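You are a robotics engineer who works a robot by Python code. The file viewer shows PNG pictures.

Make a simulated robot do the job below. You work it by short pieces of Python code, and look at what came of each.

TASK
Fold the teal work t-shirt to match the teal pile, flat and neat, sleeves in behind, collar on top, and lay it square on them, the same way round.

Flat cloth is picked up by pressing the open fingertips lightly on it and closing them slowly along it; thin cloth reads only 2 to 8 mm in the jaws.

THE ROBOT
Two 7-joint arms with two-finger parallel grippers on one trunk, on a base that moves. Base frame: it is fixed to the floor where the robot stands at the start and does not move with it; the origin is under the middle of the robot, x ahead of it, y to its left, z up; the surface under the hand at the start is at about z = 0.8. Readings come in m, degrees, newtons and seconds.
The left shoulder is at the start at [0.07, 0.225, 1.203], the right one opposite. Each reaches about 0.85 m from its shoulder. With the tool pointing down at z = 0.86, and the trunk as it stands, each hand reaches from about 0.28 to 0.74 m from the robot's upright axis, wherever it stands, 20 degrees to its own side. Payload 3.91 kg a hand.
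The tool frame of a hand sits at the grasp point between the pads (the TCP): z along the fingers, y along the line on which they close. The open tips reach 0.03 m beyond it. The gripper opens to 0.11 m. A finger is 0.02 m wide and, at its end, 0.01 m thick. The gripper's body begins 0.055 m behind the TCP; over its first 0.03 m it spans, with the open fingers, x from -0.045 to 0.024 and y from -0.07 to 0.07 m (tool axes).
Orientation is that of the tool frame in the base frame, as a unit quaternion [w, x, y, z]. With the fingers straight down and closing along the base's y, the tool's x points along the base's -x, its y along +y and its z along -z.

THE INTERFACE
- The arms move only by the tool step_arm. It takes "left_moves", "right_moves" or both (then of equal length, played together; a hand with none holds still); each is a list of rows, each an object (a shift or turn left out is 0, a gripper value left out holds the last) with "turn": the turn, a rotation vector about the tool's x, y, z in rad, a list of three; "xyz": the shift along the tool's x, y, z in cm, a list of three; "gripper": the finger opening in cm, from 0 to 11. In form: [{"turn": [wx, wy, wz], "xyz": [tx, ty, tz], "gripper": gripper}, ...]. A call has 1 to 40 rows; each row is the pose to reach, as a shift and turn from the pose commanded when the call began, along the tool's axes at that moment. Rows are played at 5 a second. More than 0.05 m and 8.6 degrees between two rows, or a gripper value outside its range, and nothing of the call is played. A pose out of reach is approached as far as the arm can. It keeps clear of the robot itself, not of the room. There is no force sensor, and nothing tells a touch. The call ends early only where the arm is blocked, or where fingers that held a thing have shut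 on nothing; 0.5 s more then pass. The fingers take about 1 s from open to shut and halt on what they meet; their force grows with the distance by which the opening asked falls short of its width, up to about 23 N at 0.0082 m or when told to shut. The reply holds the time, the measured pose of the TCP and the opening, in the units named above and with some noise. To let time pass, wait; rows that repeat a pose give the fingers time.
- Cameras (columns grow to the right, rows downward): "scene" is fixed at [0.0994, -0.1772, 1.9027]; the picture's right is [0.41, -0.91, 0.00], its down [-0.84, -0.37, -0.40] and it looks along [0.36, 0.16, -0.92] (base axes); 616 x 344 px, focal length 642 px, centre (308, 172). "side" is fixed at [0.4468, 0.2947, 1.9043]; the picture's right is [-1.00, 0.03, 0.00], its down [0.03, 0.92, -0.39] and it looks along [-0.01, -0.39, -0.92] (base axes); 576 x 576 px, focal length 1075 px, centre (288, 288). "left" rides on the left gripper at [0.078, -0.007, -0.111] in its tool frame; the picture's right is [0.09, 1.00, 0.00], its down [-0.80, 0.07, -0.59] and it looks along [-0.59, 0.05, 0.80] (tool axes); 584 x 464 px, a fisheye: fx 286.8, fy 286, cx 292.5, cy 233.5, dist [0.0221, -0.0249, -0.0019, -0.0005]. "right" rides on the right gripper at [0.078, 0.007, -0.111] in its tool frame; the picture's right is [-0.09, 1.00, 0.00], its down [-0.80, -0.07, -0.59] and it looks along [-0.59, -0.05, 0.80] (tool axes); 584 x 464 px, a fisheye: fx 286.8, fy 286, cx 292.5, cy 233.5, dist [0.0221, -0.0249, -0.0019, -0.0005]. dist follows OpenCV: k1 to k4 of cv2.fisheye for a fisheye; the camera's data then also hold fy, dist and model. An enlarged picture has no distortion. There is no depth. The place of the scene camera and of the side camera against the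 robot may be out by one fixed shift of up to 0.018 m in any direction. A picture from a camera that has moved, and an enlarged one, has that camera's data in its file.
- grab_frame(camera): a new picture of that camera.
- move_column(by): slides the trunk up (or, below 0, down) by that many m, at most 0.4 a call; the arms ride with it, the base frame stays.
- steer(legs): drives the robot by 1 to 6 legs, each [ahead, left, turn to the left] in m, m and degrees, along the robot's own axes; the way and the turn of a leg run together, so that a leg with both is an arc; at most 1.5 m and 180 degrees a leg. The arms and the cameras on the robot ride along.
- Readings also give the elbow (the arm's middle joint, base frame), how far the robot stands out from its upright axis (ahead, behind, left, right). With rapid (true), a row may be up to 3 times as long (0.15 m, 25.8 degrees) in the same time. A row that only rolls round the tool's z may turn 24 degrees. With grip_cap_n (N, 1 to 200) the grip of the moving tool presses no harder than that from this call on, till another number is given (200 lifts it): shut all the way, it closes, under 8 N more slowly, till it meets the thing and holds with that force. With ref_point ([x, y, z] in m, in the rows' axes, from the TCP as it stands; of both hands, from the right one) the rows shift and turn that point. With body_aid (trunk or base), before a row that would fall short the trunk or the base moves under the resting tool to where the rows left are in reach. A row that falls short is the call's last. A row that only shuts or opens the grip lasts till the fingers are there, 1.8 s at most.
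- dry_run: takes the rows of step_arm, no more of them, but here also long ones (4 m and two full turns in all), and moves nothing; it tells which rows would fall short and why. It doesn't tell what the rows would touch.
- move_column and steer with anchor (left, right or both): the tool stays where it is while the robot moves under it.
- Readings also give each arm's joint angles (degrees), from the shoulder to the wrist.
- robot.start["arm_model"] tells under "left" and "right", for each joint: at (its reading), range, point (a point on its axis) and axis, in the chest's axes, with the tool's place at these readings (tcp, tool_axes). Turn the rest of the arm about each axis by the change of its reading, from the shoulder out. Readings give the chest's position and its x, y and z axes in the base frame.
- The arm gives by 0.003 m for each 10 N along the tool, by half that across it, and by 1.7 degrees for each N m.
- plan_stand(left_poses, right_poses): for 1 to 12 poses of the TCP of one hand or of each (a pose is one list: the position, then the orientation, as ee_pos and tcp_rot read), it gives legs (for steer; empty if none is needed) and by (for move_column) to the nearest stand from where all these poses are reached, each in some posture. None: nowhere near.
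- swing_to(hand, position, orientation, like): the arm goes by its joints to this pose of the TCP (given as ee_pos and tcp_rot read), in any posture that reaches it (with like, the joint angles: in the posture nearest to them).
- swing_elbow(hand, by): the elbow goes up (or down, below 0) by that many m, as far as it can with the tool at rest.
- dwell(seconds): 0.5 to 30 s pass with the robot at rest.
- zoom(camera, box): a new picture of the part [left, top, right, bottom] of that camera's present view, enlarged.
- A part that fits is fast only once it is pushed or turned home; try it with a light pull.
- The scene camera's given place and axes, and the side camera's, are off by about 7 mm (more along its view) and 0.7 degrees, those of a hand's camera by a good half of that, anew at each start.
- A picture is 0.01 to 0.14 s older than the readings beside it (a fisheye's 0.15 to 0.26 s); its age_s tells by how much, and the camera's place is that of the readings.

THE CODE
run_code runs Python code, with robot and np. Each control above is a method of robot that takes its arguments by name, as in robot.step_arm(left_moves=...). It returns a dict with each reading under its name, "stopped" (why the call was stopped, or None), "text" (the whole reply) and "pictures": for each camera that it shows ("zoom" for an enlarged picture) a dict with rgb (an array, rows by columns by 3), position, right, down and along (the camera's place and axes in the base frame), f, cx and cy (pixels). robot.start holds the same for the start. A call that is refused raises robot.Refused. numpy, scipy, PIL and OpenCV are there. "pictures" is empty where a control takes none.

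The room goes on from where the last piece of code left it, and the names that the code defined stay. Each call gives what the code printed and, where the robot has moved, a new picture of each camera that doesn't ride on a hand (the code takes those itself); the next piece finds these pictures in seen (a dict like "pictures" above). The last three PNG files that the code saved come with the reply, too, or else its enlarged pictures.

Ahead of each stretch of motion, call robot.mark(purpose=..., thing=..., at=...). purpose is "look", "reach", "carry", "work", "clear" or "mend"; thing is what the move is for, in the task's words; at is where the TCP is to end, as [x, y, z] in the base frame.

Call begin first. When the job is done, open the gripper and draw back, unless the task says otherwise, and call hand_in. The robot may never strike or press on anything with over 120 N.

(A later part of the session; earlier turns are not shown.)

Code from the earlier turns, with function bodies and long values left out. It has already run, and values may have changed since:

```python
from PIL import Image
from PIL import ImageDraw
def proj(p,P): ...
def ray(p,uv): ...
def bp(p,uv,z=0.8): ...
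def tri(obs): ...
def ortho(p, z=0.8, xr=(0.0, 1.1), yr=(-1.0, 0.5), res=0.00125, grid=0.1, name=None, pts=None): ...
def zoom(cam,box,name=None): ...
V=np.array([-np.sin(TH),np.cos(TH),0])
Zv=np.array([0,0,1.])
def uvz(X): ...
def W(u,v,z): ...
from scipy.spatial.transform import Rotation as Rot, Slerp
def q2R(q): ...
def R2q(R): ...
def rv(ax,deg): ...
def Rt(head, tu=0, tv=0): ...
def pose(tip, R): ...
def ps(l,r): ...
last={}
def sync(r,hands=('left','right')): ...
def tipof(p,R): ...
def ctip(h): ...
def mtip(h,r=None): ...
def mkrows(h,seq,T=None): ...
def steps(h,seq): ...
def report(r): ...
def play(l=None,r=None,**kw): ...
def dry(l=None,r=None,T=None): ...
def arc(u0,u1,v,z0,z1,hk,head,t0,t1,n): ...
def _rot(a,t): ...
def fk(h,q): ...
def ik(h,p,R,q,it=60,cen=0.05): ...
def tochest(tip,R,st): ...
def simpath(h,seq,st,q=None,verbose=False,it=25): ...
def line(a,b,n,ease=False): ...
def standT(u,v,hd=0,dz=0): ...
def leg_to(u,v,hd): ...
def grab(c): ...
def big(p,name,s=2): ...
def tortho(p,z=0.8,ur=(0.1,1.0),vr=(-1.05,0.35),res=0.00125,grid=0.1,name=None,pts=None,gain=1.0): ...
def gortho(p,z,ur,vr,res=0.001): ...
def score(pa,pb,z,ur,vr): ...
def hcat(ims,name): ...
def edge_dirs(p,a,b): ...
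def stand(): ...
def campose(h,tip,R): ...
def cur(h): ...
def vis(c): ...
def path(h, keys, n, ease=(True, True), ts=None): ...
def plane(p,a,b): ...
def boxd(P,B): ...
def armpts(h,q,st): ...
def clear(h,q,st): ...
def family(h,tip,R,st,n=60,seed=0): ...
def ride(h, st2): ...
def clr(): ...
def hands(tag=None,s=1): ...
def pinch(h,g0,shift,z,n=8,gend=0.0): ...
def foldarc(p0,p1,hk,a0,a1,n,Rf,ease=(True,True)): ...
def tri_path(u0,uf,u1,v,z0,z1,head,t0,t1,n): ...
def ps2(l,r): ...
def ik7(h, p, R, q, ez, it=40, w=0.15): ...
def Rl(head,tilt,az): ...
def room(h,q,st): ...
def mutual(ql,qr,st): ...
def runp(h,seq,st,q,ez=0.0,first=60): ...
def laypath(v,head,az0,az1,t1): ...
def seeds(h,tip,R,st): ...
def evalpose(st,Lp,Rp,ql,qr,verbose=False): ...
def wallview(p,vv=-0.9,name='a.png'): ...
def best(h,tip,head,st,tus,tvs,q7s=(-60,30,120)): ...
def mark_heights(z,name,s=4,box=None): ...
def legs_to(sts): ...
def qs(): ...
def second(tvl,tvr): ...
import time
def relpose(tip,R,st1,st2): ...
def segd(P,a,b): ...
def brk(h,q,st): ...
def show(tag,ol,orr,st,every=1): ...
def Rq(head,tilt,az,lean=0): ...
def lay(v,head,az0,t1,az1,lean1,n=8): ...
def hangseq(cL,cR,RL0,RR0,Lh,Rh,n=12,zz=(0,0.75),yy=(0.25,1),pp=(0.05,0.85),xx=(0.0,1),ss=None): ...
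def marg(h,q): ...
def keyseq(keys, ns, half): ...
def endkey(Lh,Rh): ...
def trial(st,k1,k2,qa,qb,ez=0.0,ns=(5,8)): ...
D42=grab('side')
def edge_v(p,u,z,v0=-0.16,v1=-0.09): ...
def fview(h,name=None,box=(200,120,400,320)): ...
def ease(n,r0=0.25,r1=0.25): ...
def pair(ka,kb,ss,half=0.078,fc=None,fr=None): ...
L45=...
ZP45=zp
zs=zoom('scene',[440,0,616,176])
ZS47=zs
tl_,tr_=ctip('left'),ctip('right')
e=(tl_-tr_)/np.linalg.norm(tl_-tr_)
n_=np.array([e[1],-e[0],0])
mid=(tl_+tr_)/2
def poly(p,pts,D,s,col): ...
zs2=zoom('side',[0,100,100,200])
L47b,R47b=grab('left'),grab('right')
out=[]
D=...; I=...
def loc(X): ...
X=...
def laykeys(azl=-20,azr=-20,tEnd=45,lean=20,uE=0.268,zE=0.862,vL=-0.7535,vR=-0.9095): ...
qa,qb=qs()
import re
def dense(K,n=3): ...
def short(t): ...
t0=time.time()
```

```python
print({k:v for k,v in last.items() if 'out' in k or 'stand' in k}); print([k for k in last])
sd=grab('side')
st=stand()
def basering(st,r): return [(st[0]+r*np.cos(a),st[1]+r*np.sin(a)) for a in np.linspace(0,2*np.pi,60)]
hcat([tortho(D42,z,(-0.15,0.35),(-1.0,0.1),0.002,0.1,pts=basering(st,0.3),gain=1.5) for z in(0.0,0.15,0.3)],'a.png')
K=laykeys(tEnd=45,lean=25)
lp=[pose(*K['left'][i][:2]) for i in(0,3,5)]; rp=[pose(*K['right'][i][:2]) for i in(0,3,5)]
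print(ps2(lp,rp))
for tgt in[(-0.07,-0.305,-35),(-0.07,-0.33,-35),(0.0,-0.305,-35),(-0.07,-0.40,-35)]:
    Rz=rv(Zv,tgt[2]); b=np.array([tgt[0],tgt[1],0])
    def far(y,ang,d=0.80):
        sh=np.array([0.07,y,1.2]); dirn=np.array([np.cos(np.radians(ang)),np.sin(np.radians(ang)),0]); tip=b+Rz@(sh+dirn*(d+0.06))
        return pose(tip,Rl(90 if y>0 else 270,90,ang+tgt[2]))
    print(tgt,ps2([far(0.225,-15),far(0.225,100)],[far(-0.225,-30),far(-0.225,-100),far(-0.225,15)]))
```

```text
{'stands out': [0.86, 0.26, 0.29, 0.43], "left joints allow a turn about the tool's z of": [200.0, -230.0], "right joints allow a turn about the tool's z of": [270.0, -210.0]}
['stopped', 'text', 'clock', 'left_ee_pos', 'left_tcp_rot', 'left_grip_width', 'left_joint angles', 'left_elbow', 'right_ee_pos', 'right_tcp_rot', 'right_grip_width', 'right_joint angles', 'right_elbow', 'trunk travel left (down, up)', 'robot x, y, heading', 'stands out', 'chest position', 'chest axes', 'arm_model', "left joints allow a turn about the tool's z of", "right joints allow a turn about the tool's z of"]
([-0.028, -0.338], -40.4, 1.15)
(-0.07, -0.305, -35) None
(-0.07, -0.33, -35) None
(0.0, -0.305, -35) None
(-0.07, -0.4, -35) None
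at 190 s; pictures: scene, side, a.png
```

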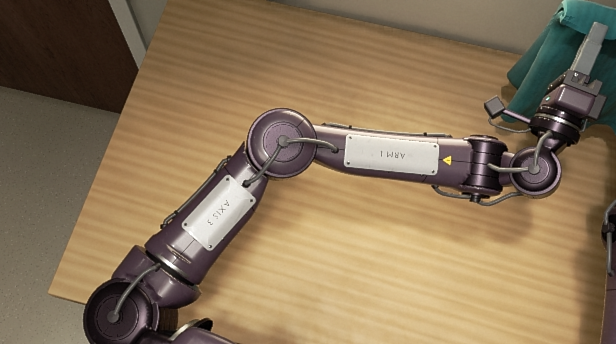

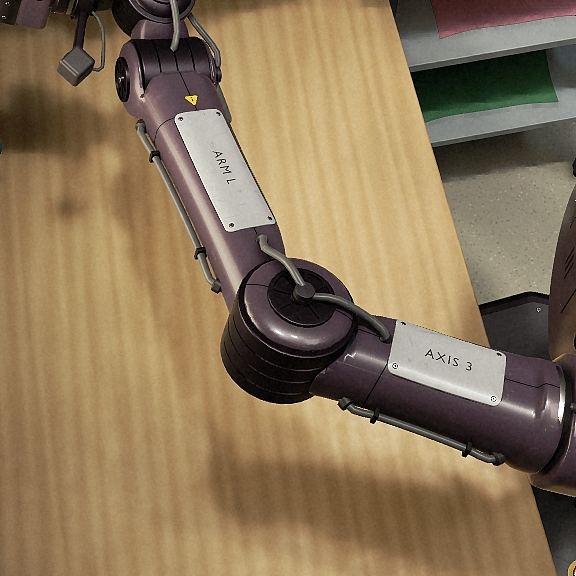

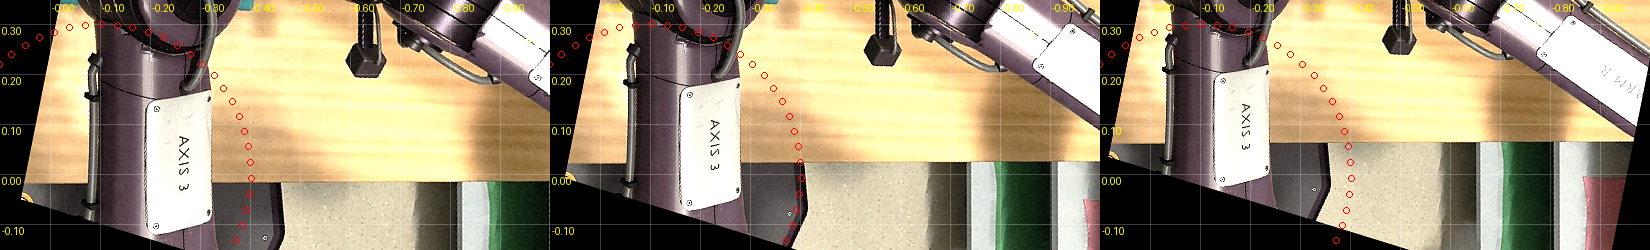

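```python
I=Image.fromarray(np.clip(L45['rgb']*1.5,0,255).astype(np.uint8)).resize((584*5,464*5),Image.LANCZOS); D=ImageDraw.Draw(I)
def seg(p,a,b,D,s,col): poly(p,[np.array(a)+(np.array(b)-np.array(a))*t for t in np.linspace(0,1,15)],D,s,col)
for a,b in [((0.365,-0.995,1.085),(0.365,-0.842,1.177)),((0.398,-0.995,1.205),(0.398,-0.65,1.205)),((0.398,-0.995,1.185),(0.398,-0.65,1.185)),((0.398,-0.65,1.205),(-0.3,-0.65,1.205)),((0.398,-0.65,1.185),(-0.3,-0.65,1.185)),((0.88,-0.995,0.801),(0.196,-0.995,0.801))]: seg(L45,a,b,D,5,(0,255,0))
I.crop((340*5,80*5,584*5,340*5)).resize((915,975),Image.LANCZOS).save('a.png')
def laykeys2(tEnd=45,leanL=26,leanR=20,uE=0.268,zE=0.862,vL=-0.754,vR=-0.910):
    out={}
    for h,head,t0_,az,v,lean in(('left',90,114,-22,vL,leanL),('right',270,116,-23,vR,leanR)):
        R0=Rl(head,t0_,az); R1=Rq(head,tEnd,0,lean); sl=Slerp([0,1],Rot.from_matrix([R0,R1]))
        pts=[(0.592,1.162,0.0),(0.545,1.112,0.02),(0.48,1.055,0.16),(0.41,0.992,0.42),(0.335,0.922,0.73),(uE,zE,1.0)]
        out[h]=[(np.array([u,v,z]),sl(f).as_matrix(),None) for u,z,f in pts]
    return out
qa,qb=qs()
for Fs in [(-0.065,-0.308,-35),(-0.075,-0.312,-35),(-0.065,-0.315,-37)]:
  for tEnd,lean in((45,26),(50,28),(45,30)):
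    K=laykeys2(tEnd=tEnd,leanL=lean,uE=0.255,zE=0.85); F4=Fs+(1.05,); den={h:dense(K[h],3) for h in K}
    o3=runp('left',den['left'],F4,qa,ez=0.05); o4=runp('right',den['right'],F4,qb,ez=-0.02)
    print(Fs,tEnd,lean,'e %.3f %.3f'%(max(x[1] for x in o3),max(x[1] for x in o4)),'mut %.3f'%min(mutual(x[0],y[0],F4) for x,y in zip(o3,o4)),'Rsh %.3f br %.3f wall %.3f Lsh %.3f'%(min(room('right',y[0],F4)[0] for y in o4),min(brk('right',y[0],F4) for y in o4),min(room('right',y[0],F4)[2] for y in o4),min(room('left',y[0],F4)[0] for y in o3)),'q4',np.degrees([o3[0][0][3],o4[0][0][3]]).round(),short(dry(den['left'],den['right'],T=standT(*Fs))))
```

```text
(-0.065, -0.308, -35) 45 26 e 0.000 0.000 mut 0.032 Rsh 0.056 br 0.027 wall 0.020 Lsh 0.049 q4 [59. 42.] ok
(-0.065, -0.308, -35) 50 28 e 0.000 0.000 mut 0.032 Rsh 0.056 br 0.027 wall 0.017 Lsh 0.049 q4 [59. 42.] ok
(-0.065, -0.308, -35) 45 30 e 0.000 0.000 mut 0.032 Rsh 0.056 br 0.027 wall 0.020 Lsh 0.049 q4 [59. 42.] ok
(-0.075, -0.312, -35) 45 26 e 0.000 0.000 mut 0.032 Rsh 0.056 br 0.027 wall 0.020 Lsh 0.049 q4 [58. 38.] ok
(-0.075, -0.312, -35) 50 28 e 0.000 0.000 mut 0.032 Rsh 0.056 br 0.027 wall 0.017 Lsh 0.049 q4 [58. 38.] ok
(-0.075, -0.312, -35) 45 30 e 0.000 0.000 mut 0.032 Rsh 0.056 br 0.027 wall 0.020 Lsh 0.049 q4 [58. 38.] ok
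(-0.065, -0.315, -37) 45 26 e 0.000 0.000 mut 0.032 Rsh 0.056 br 0.027 wall 0.020 Lsh 0.049 q4 [63. 39.] ok
(-0.065, -0.315, -37) 50 28 e 0.000 0.000 mut 0.032 Rsh 0.056 br 0.027 wall 0.017 Lsh 0.049 q4 [63. 39.] ok
(-0.065, -0.315, -37) 45 30 e 0.000 0.000 mut 0.032 Rsh 0.056 br 0.027 wall 0.020 Lsh 0.049 q4 [63. 39.] ok
at 190 s; pictures: scene, side, a.png
```

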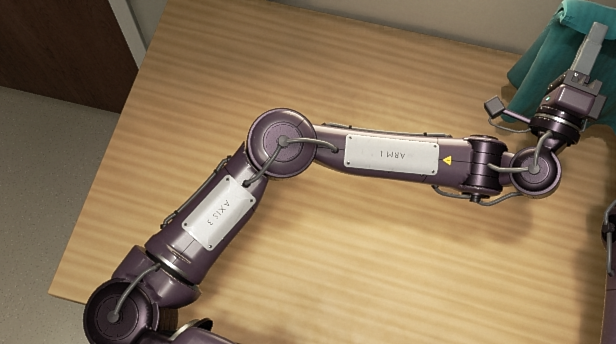

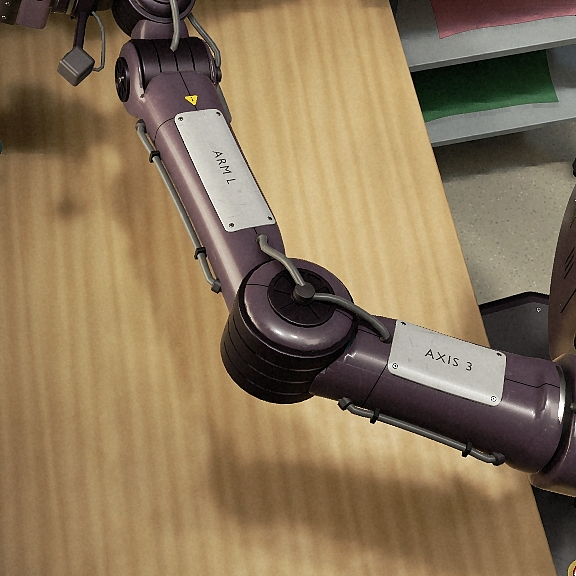

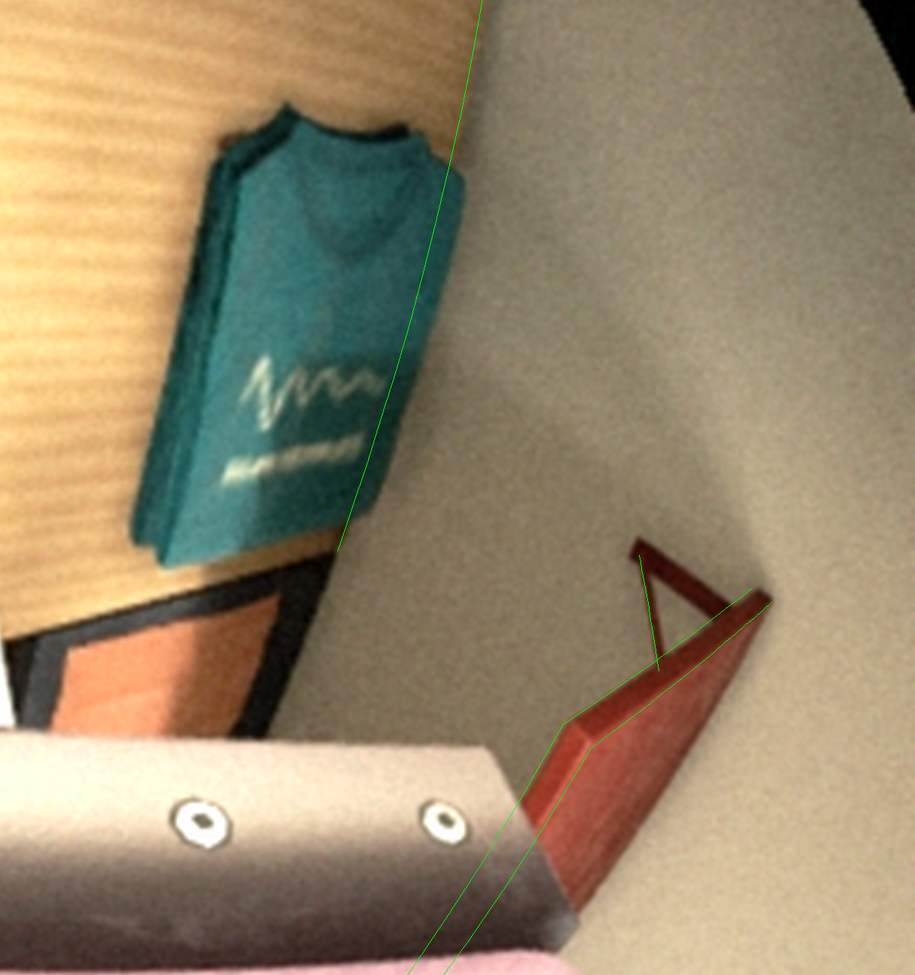

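```python
st=stand(); F=(-0.068,-0.309,-35,st[3])
A_L=(np.array([0.602,-0.752,1.166]),Rl(90,114,-22)); A_R=(np.array([0.602,-0.908,1.166]),Rl(270,116,-23))
Lh=relpose(*A_L,F,st); Rh=relpose(*A_R,F,st); print(Lh[0],Rh[0])
l=path('left',[(Lh[0],Lh[1],None)],7); r=path('right',[(Rh[0],Rh[1],None)],7)
d=dry(l,r); print(d)
robot.mark(purpose='carry',thing='folded teal t-shirt',at=[float(a) for a in pose(*A_R)[:3]])
if d.startswith('every'):
    play(l,r)
    qa,qb=qs(); st=stand(); cl=[]
    for s in np.linspace(0,1,11):
        s4=tuple(np.array(st)*(1-s)+np.array([F[0],F[1],F[2],st[3]])*s); cl.append((room('right',qb,s4)[0],brk('right',qb,s4),room('right',qb,s4)[1],room('right',qb,s4)[2],room('left',qa,s4)[0]))
    cl=np.array(cl).min(0); print('min shelf,bracket,low,wall,left shelf',cl.round(3))
    if cl.min()>0.02:
        lg=leg_to(*F[:3]); print(lg)
        r=robot.steer(legs=[lg]); sync(r); report(r); clr()
        if r['stopped']: print(r['text'])
    L48,R48=hands(s=1.3)
```

```text
[ 0.7356 -0.4275  1.166 ] [ 0.7617 -0.5813  1.166 ]
every row is in reach
t 192.2 stopped None base [0.0184, -0.1008, -15.7] chest z 1.0502
  left tip [ 0.7353 -0.4265  1.1652] err mm [-0.3  1.  -0.8] grip 0.0054 q [99.8, 5.6, -108.5, 57.6, 29.6, -65.3, -11.0] elbow [ 0.4301 -0.0421  1.095 ]
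  right tip [ 0.7615 -0.5814  1.166 ] err mm [-0.1 -0.  -0. ] grip 0.0042 q [83.7, 12.2, -73.6, 37.8, 24.6, -4.4, -19.7] elbow [ 0.213 -0.499  1.023]
min shelf,bracket,low,wall,left shelf [0.049 0.034 0.135 0.038 0.042]
[0.04417846344482293, -0.21354322978532436, -9.600000000000001]
t 194.7 stopped None base [-0.0185, -0.3129, -25.2] chest z 1.0502
  left tip [ 0.5999 -0.7543  1.165 ] err mm [0. 0. 0.] grip 0.0054 q [99.8, 5.6, -108.5, 57.5, 29.5, -65.4, -11.1] elbow [ 0.3636 -0.3239  1.095 ]
  right tip [ 0.6001 -0.9112  1.1656] err mm [0. 0. 0.] grip 0.0042 q [83.7, 12.2, -73.6, 38.0, 24.6, -4.9, -19.8] elbow [ 0.0739 -0.737   1.023 ]
  shelf clearance right 0.048 stand [ -0.071  -0.305 -34.9     1.05 ]
at 196 s; pictures: scene, side, h.png
```

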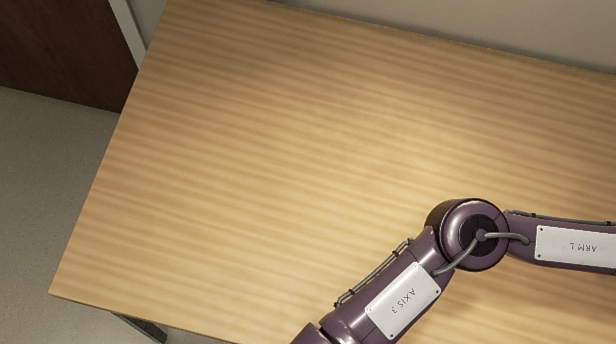

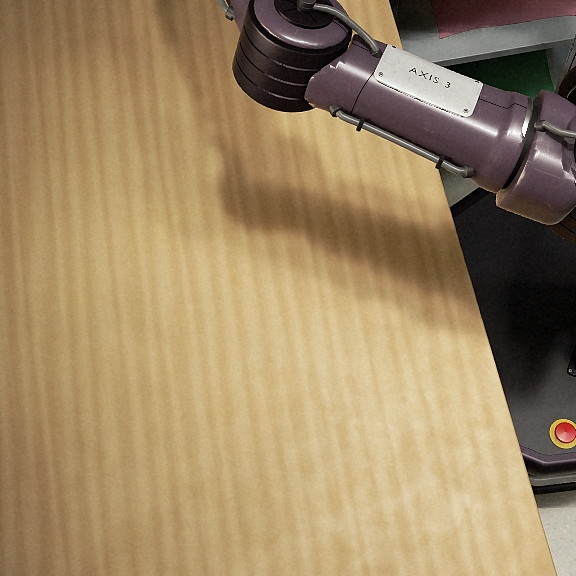

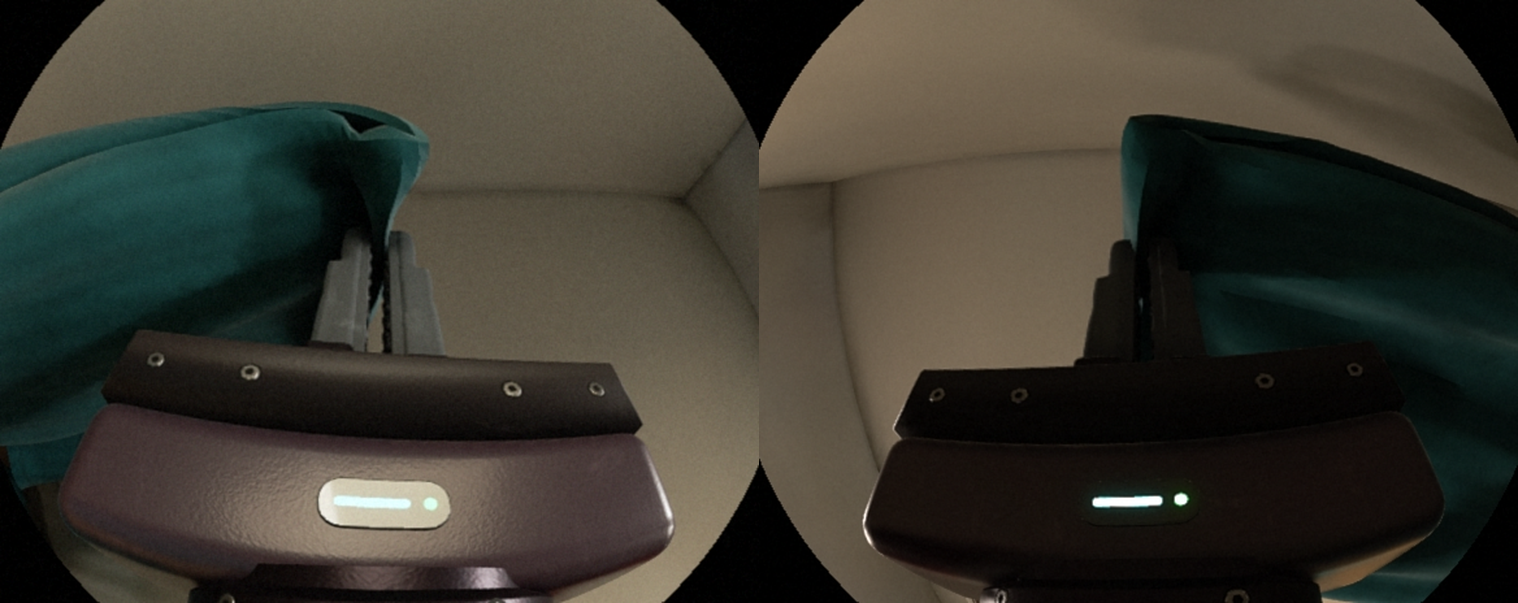

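```python
def onv(p,uv,v):
    d=ray(p,uv); o=p['position']; t=(v-o@V)/(d@V); return uvz(o+t*d)
print('right lower corner',onv(L48,(12/1.3,484/1.3),-0.96),onv(L48,(50/1.3,482/1.3),-0.96))
vL,vR=-0.7540,-0.9103
def laykeys3(tEnd=45,leanL=26,leanR=22):
    out={}
    for h,head,t0_,az,v,lean in(('left',90,114,-22,vL,leanL),('right',270,116,-23,vR,leanR)):
        R0=Rl(head,t0_,az); R1=Rq(head,tEnd,0,lean); sl=Slerp([0,1],Rot.from_matrix([R0,R1]))
        pts=[(0.586,1.14,0.0),(0.55,1.104,0.03),(0.475,1.043,0.18),(0.40,0.982,0.45),(0.33,0.918,0.75),(0.275,0.864,1.0)]
        out[h]=[(np.array([u,v,z]),sl(f).as_matrix(),None) for u,z,f in pts]
    return out
K=laykeys3(); st=stand(); qa,qb=qs()
full={h:dense(K[h],3) for h in K}; print('full',short(dry(full['left'],full['right'])))
ts=np.array([0,0.17,0.46,1.0])
l=path('left',K['left'][:3],12,ts=ts); r=path('right',K['right'][:3],12,ts=ts)
o4=runp('right',r,st,qb,ez=-0.02); print('br %.3f sh %.3f'%(min(brk('right',y[0],st) for y in o4),min(room('right',y[0],st)[0] for y in o4)),steps('left',l),steps('right',r))
d=dry(l,r); print(d)
if d.startswith('every'):
    robot.mark(purpose='carry',thing='folded teal t-shirt onto the teal pile',at=[float(a) for a in pose(*K['right'][-1][:2])[:3]])
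    play(l,r); clr(); print('bracket %.3f'%brk('right',qs()[1],stand()))
    L49,R49=hands(s=1.3)
```

```text
right lower corner [ 0.5745 -0.96    0.8187] [ 0.5747 -0.96    0.877 ]
full ok
br 0.035 sh 0.060 (np.float64(0.01763582227193617), np.float64(1.9611101067608698)) (np.float64(0.017601731843749673), np.float64(2.0005456648461175))
every row is in reach
t 200.9 stopped None base [-0.0185, -0.313, -25.1] chest z 1.0504
  left tip [ 0.475  -0.7535  1.0428] err mm [ 0.   0.5 -0.2] grip 0.0051 q [96.4, -0.7, -115.1, 73.2, 40.7, -90.7, -11.7] elbow [ 0.3469 -0.3505  1.076 ]
  right tip [ 0.4752 -0.9093  1.0435] err mm [0.2 1.  0.5] grip 0.0042 q [71.9, 46.1, -78.0, 83.9, 22.0, -16.7, -24.1] elbow [-0.0853 -0.8193  0.986 ]
  shelf clearance right 0.077 stand [ -0.071  -0.305 -34.8     1.05 ]
bracket 0.043
at 202 s; pictures: scene, side, h.png
```

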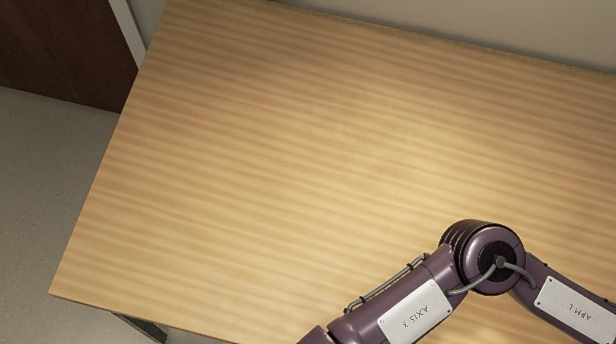

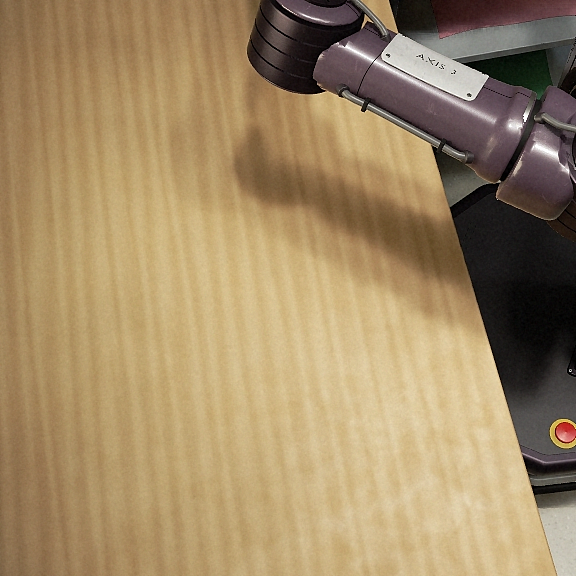

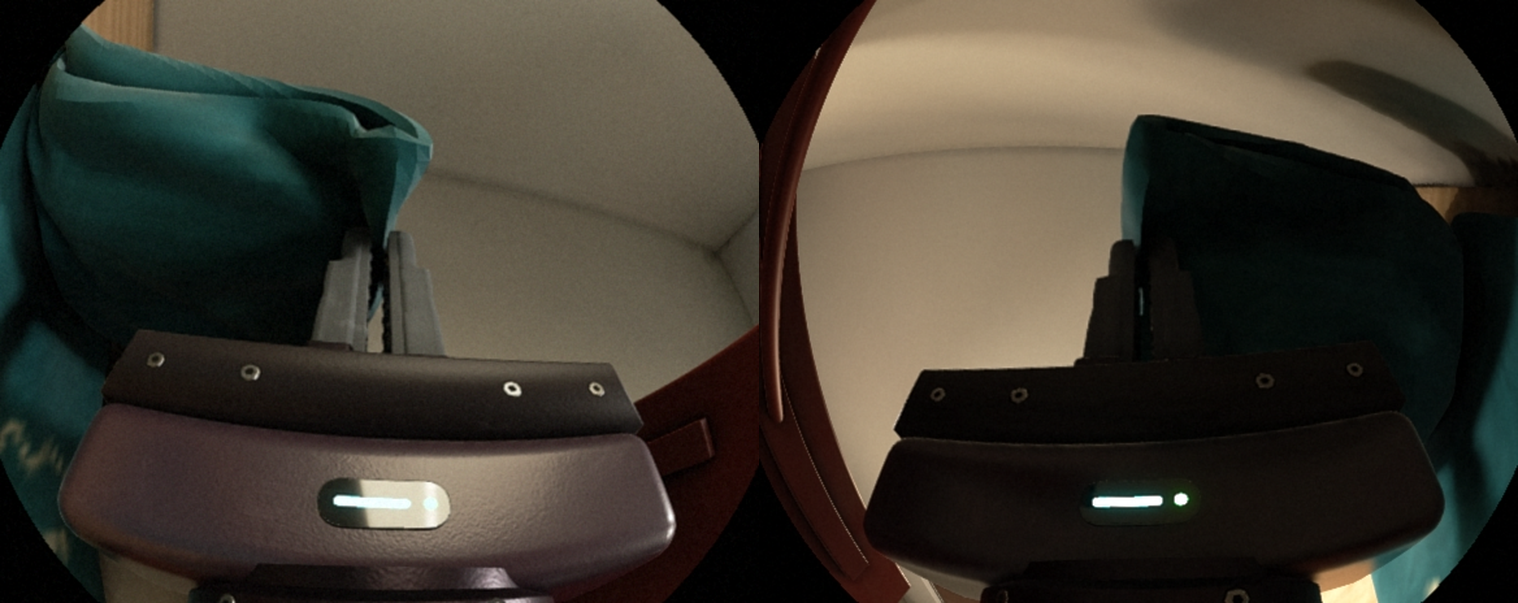

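```python
def gam(a,g=0.5,k=1.0): return np.clip(255*(a/255.)**g*k,0,255).astype(np.uint8)
PO=[(0.252,-0.693),(0.585,-0.693),(0.613,-0.752),(0.613,-0.91),(0.585,-0.97),(0.252,-0.97),(0.252,-0.693)]
def over(p,s=1,g=0.5,z=0.83,rot=0):
    I=Image.fromarray(gam(p['rgb'],g)); I=I.resize((int(I.width*s),int(I.height*s)),Image.LANCZOS); D=ImageDraw.Draw(I)
    for a,b in zip(PO[:-1],PO[1:]):
        pts=np.array([W(*(np.array(a)+(np.array(b)-np.array(a))*t),z) for t in np.linspace(0,1,20)])
        ok=((pts-p['position'])@p['along'])/np.linalg.norm(pts-p['position'],axis=1)>0.3
        for q in proj(p,pts[ok])*s if ok.any() else []: D.ellipse([q[0]-1,q[1]-1,q[0]+1,q[1]+1],fill=(255,0,0))
    return I.rotate(rot,expand=True)
za=zoom('left',[0,10,200,210]); zb=zoom('right',[404,90,584,270])
hcat([over(za,1.3,0.6,rot=90),over(zb,1.3,0.42,rot=-90)],'a.png')
hcat([over(L49,1.5,0.55,rot=90),over(R49,1.5,0.42,rot=-90)],'b.png')
```

```text
at 206 s; pictures: a.png, b.png
```

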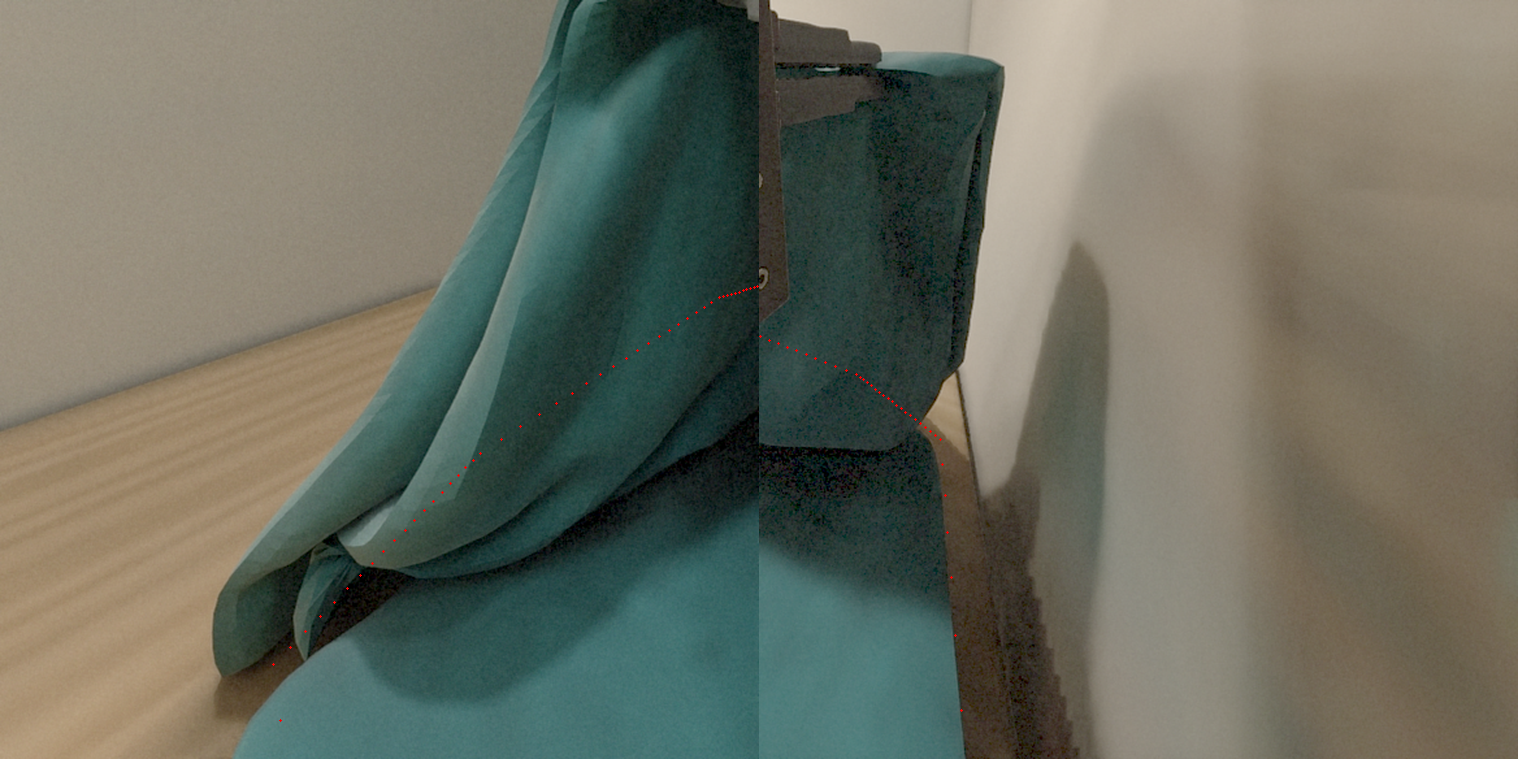

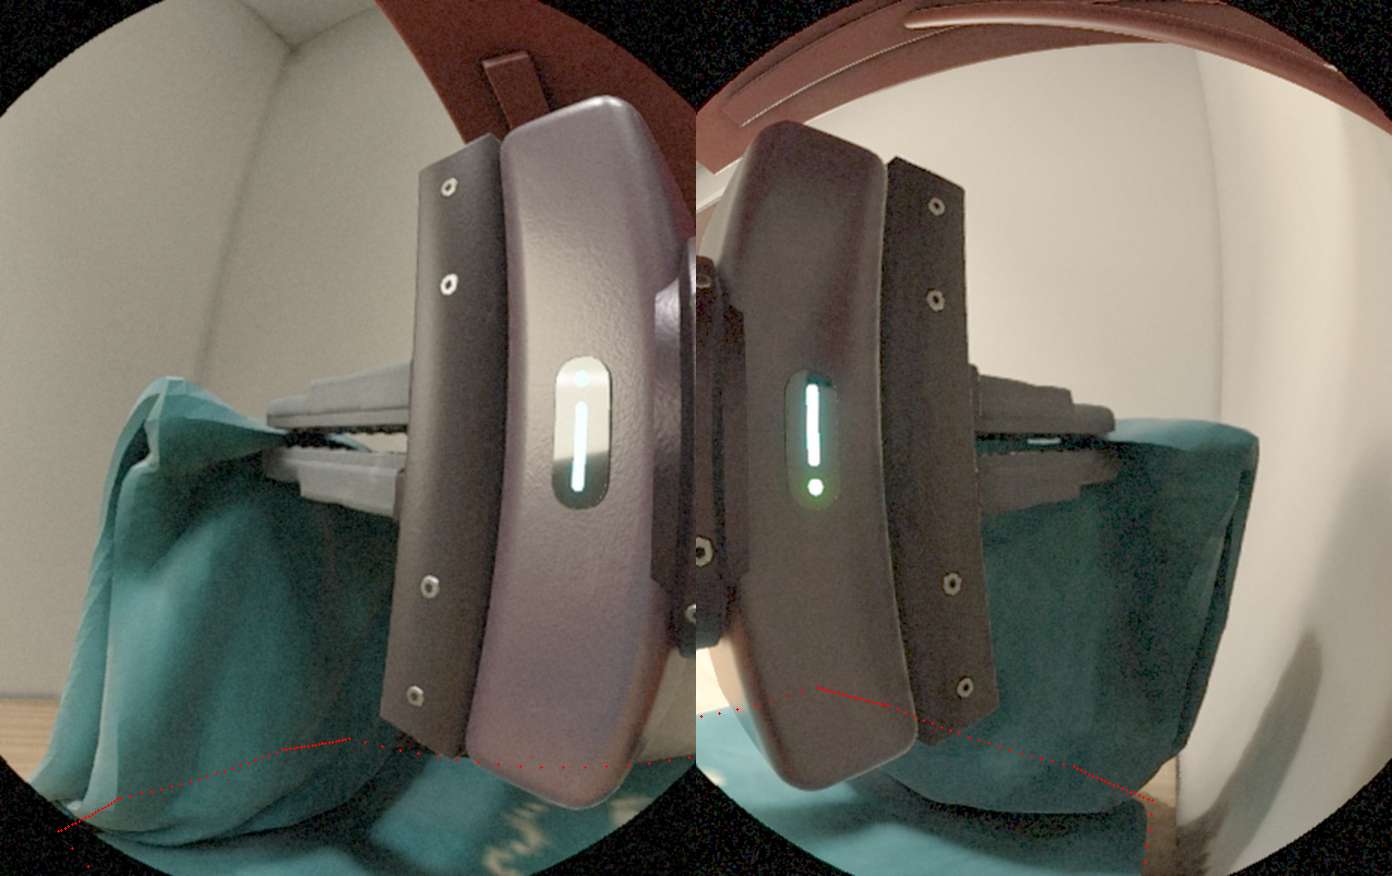

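```python
l=path('left',K['left'][3:5],11,ts=np.array([0,0.51,1])); r=path('right',K['right'][3:5],11,ts=np.array([0,0.51,1]))
print(steps('left',l),steps('right',r)); d=dry(l,r); print(d)
if d.startswith('every'):
    play(l,r); clr(); print('room',room('right',qs()[1],stand()),'bracket %.3f'%brk('right',qs()[1],stand()))
    L50,R50=grab('left'),grab('right')
    hcat([over(L50,1.5,0.6,rot=90),over(R50,1.5,0.5,rot=-90)],'b.png')
```

```text
(np.float64(0.01986344401796126), np.float64(4.797440916023217)) (np.float64(0.01988316906760588), np.float64(4.893911664530472))
every row is in reach
t 212.3 stopped None base [-0.0185, -0.313, -25.1] chest z 1.0498
  left tip [ 0.3296 -0.7538  0.9177] err mm [-0.4  0.2 -0.3] grip 0.0048 q [68.0, -8.6, -74.8, 82.2, -13.5, -105.4, 29.9] elbow [ 0.3028 -0.3713  0.945 ]
  right tip [ 0.3303 -0.9092  0.9184] err mm [0.3 1.1 0.4] grip 0.0039 q [78.1, 72.7, -77.4, 107.4, -26.5, -16.9, -17.0] elbow [-0.2166 -0.8223  1.032 ]
  shelf clearance right 0.064 stand [ -0.071  -0.305 -34.8     1.05 ]
room (np.float64(0.06445323117811018), np.float64(0.06534769934562154), np.float64(0.03264856322132583), array([-0.2147, -0.8204,  1.033 ])) bracket 0.130
at 214 s; pictures: scene, side, b.png
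```

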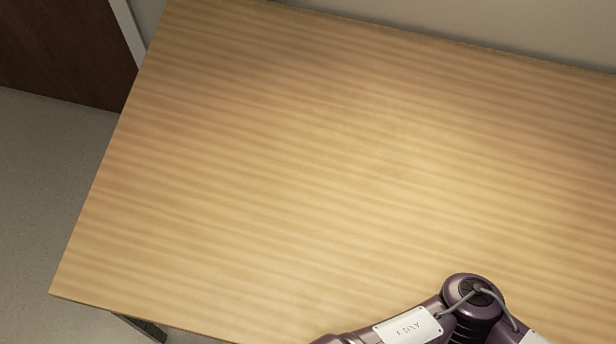

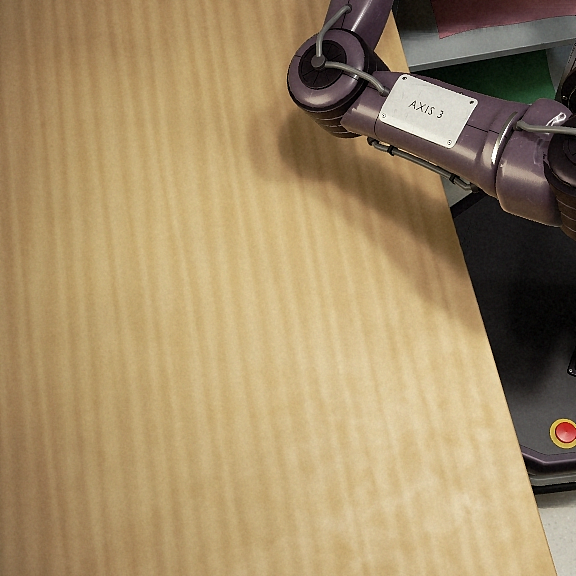

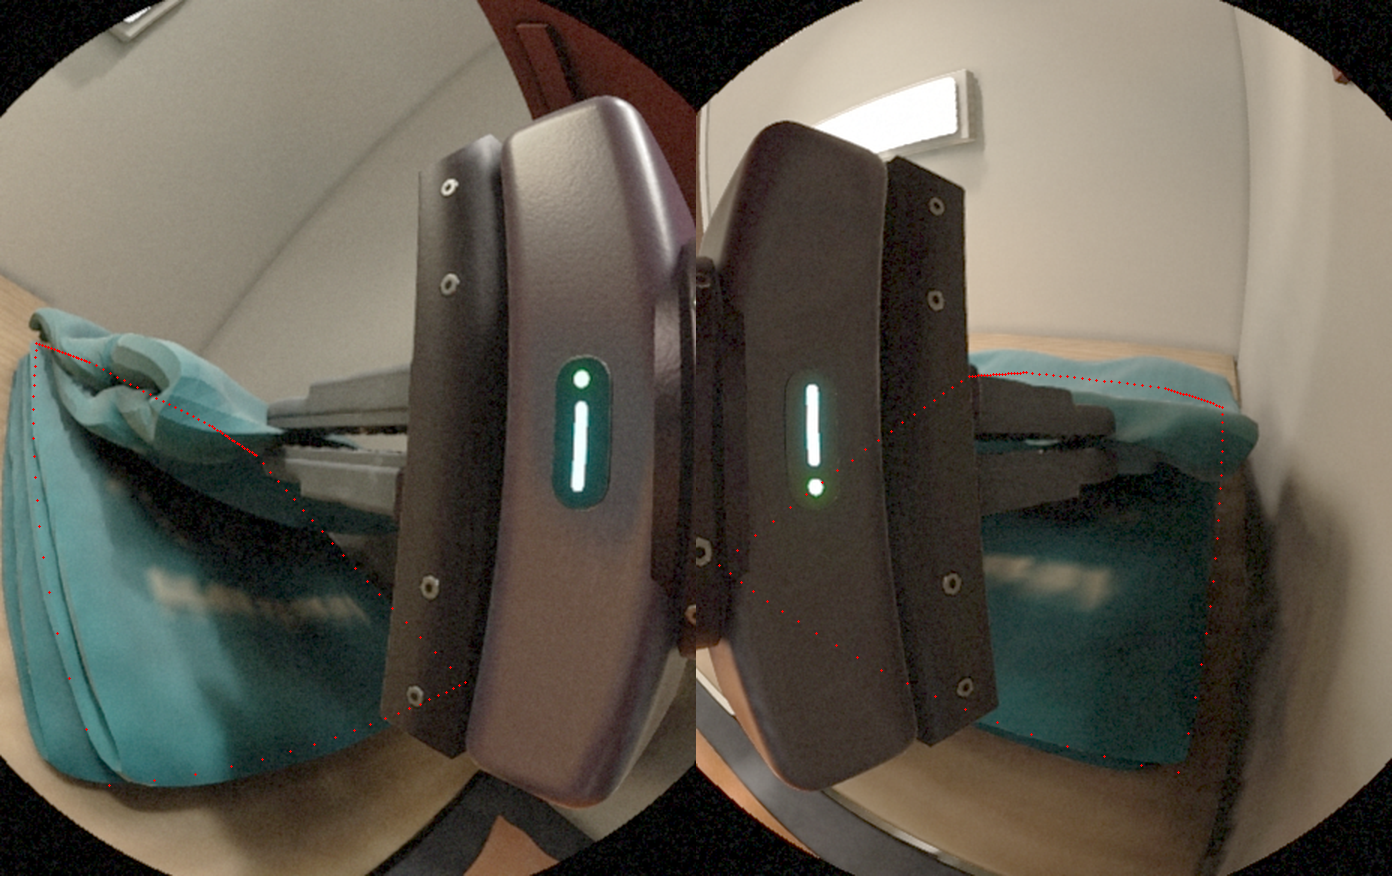

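```python
st=stand(); qa,qb=qs()
def follow(h,seq,st,q):
    out=[]
    for tip,R,g in seq:
        p,Rc=tochest(tip,R,st); q,e,a,_=ik(h,p,Rc,q,it=25,cen=0.05); out.append((q.copy(),e+a/300))
    return out
# check the follower against what the arm just did
o=follow('left',l,st,np.radians([96.4,-0.7,-115.1,73.2,40.7,-90.7,-11.7])); print('replay',np.degrees(o[-1][0]).round(),room('left',o[-1][0],st)[3].round(3))
for tE,ln in((45,26),(45,32),(45,38),(55,30),(55,38),(35,32),(60,25)):
    seq=line(cur('left'),(np.array([0.268,vL,0.856]),Rq(90,tE,0,ln),None),6)
    s=''
    for ez in(-0.15,-0.08,0.0,0.1):
        o=runp('left',seq,st,qa,ez=ez,first=30); s+=' [%.3f %.3f q2 %.0f q6 %.0f]'%(room('left',o[-1][0],st)[3][2],o[-1][1],np.degrees(o[-1][0][1]),np.degrees(o[-1][0][5]))
    o=follow('left',seq,st,qa)
    print(tE,ln,s,'follow z %.3f low %.3f'%(room('left',o[-1][0],st)[3][2],room('left',o[-1][0],st)[1]),short(dry(seq,None)))
```

```text
replay [  73.  -10.  -87.   79.   27. -105.    0.] [ 0.305 -0.377  0.968]
45 26  [0.891 0.000 q2 -20 q6 -107] [0.953 0.000 q2 -20 q6 -112] [0.953 0.000 q2 -20 q6 -112] [0.953 0.000 q2 -20 q6 -112] follow z 0.899 low 0.022 ok
45 32  [0.891 0.000 q2 -20 q6 -106] [0.957 0.000 q2 -19 q6 -111] [0.957 0.000 q2 -19 q6 -111] [0.957 0.000 q2 -19 q6 -111] follow z 0.897 low 0.020 ok
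45 38  [0.893 0.000 q2 -17 q6 -103] [0.949 0.000 q2 -17 q6 -106] [0.949 0.000 q2 -17 q6 -106] [0.949 0.000 q2 -17 q6 -106] follow z 0.899 low 0.022 ok
55 30  [0.908 0.000 q2 -20 q6 -109] [0.962 0.000 q2 -20 q6 -111] [0.962 0.000 q2 -20 q6 -111] [0.962 0.000 q2 -20 q6 -111] follow z 0.922 low 0.030 ok
55 38  [0.907 0.000 q2 -20 q6 -109] [0.969 0.000 q2 -20 q6 -110] [0.971 0.000 q2 -20 q6 -111] [0.971 0.000 q2 -20 q6 -111] follow z 0.927 low 0.029 ok
35 32  [0.875 0.000 q2 -20 q6 -102] [0.922 0.000 q2 -17 q6 -105] [0.922 0.000 q2 -17 q6 -105] [0.922 0.000 q2 -17 q6 -105] follow z 0.868 low -0.009 ok
60 25  [0.922 0.000 q2 -20 q6 -110] [0.954 0.000 q2 -20 q6 -111] [0.954 0.000 q2 -20 q6 -111] [0.954 0.000 q2 -20 q6 -111] follow z 0.932 low 0.022 ok
at 220 s; pictures: scene, side
```

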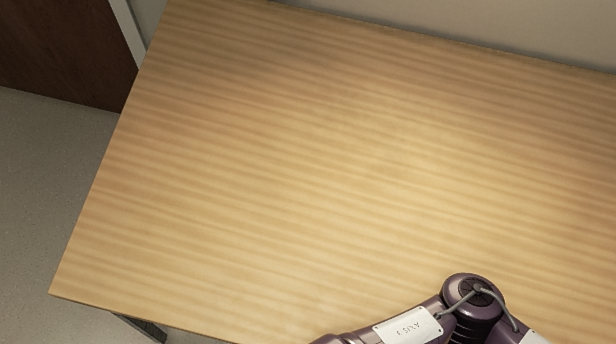

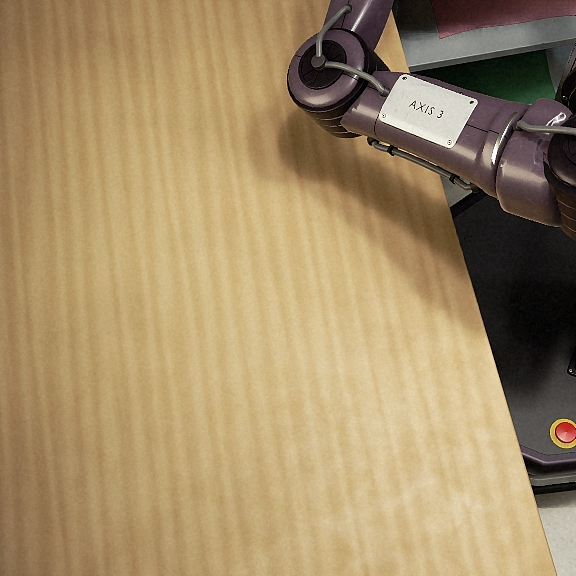

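```python
l=path('left',[((0.277,vL,0.863),Rq(90,54,0,26),None)],8); r=path('right',[((0.277,vR,0.863),Rq(270,48,0,22),None)],8)
d=dry(l,r); print(d)
if d.startswith('every'):
    play(l,r); clr(); print('room R',np.round(room('right',qs()[1],stand())[:3],3),'L',np.round(room('left',qs()[0],stand())[:3],3))
    L51,R51=grab('left'),grab('right')
    hcat([over(L51,1.5,0.7,rot=90,z=0.845),over(R51,1.5,0.55,rot=-90,z=0.845)],'b.png')
    za=zoom('left',[230,20,450,240]); zb=zoom('right',[130,130,330,330]); ZL51,ZR51=za,zb
    hcat([over(za,1.3,0.7,rot=90,z=0.845),over(zb,1.3,0.6,rot=-90,z=0.845)],'a.png')
```

```text
every row is in reach
t 225.4 stopped None base [-0.0185, -0.313, -25.1] chest z 1.0499
  left tip [ 0.2769 -0.7538  0.863 ] err mm [-0.1  0.2  0. ] grip 0.0048 q [61.3, -14.5, -75.8, 78.8, -8.4, -108.2, 35.1] elbow [ 0.2682 -0.3837  0.917 ]
  right tip [ 0.2776 -0.9092  0.8632] err mm [0.6 1.1 0.2] grip 0.0036 q [79.5, 75.5, -77.8, 108.5, -41.8, -14.1, -19.9] elbow [-0.2303 -0.8189  1.037 ]
  shelf clearance right 0.063 stand [ -0.071  -0.305 -34.8     1.05 ]
room R [0.063 0.056 0.029] L [0.144 0.041 0.212]
at 226 s; pictures: scene, side, b.png, a.png
```

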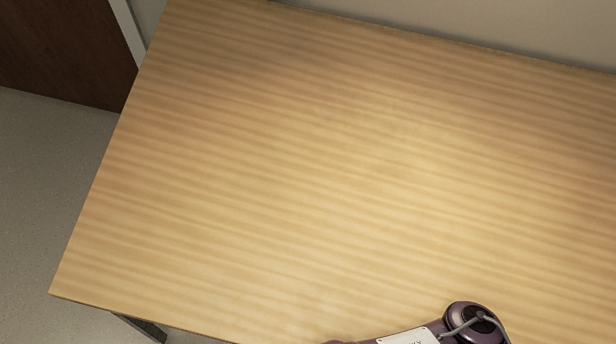

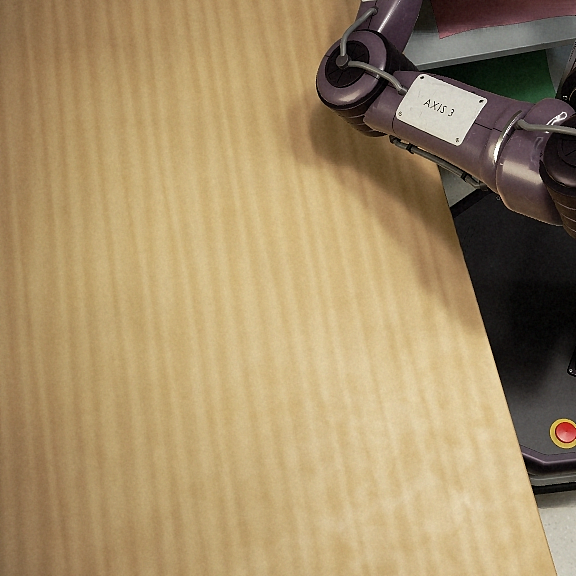

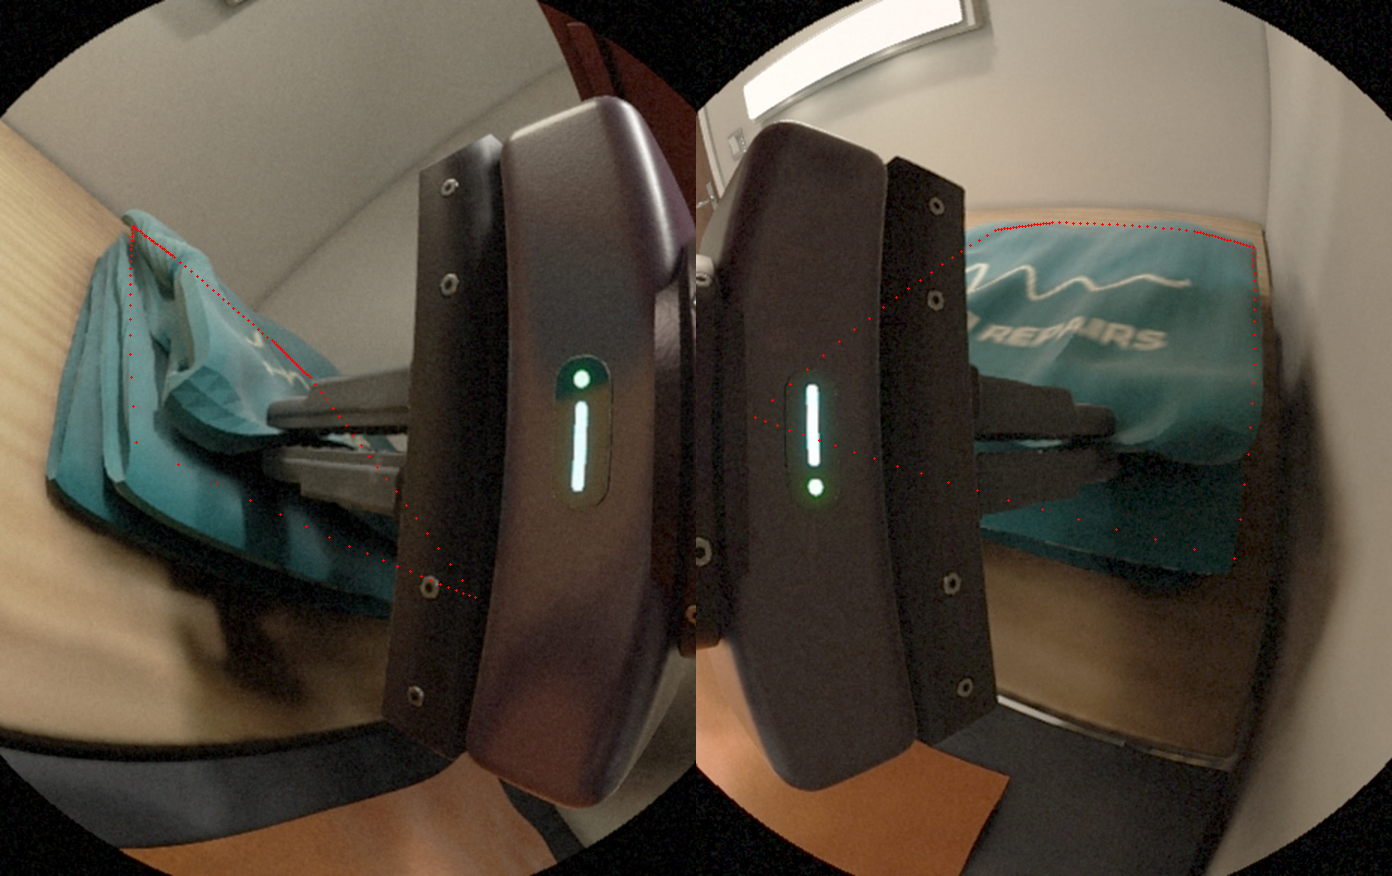

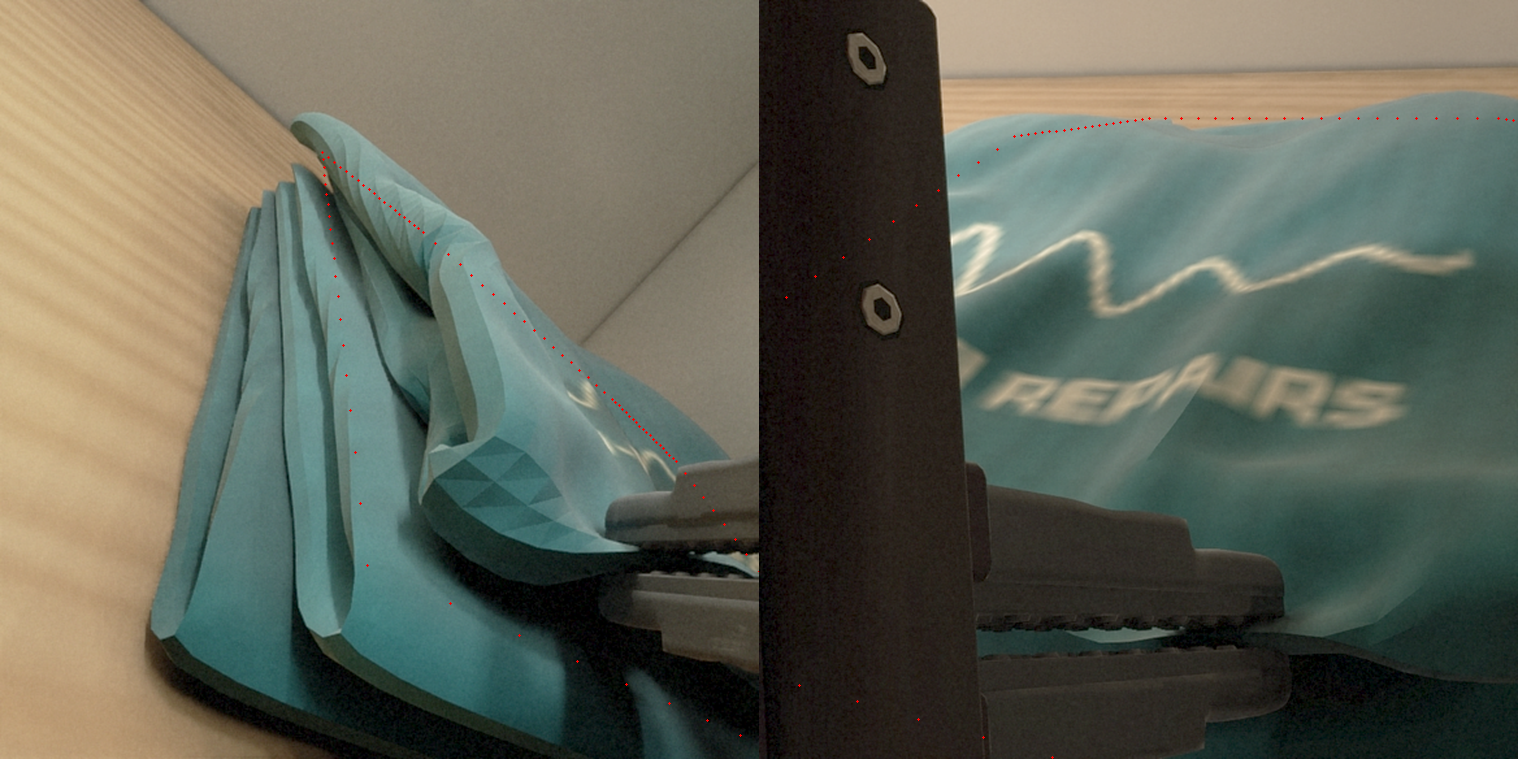

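```python
print(uvz(L51['position']),uvz(R51['position']),uvz(L50['position']),uvz(R50['position']))
def og(p,z,g=0.6,ur=(0.2,0.68),vr=(-1.02,-0.64),res=0.0008):
    q=dict(p); q['rgb']=gam(p['rgb'],g); return tortho(q,z,ur,vr,res,0.05,pts=PO)
hcat([og(R51,0.848,0.55),og(R50,0.832,0.5),og(L50,0.83,0.7),og(ZP45,0.835,0.7)],'a.png')
zc=zoom('left',[150,40,350,240]); zd=zoom('right',[230,50,430,250]); ZL51b,ZR51b=zc,zd
hcat([Image.fromarray(gam(zc['rgb'],0.6)),Image.fromarray(gam(zd['rgb'],0.45))],'b.png')
```

```text
[ 0.1582 -0.6489  0.8992] [ 0.1676 -0.9503  0.9751] [ 0.2145 -0.6408  0.9394] [ 0.1931 -0.9464  0.9961]
at 226 s; pictures: a.png, b.png
```

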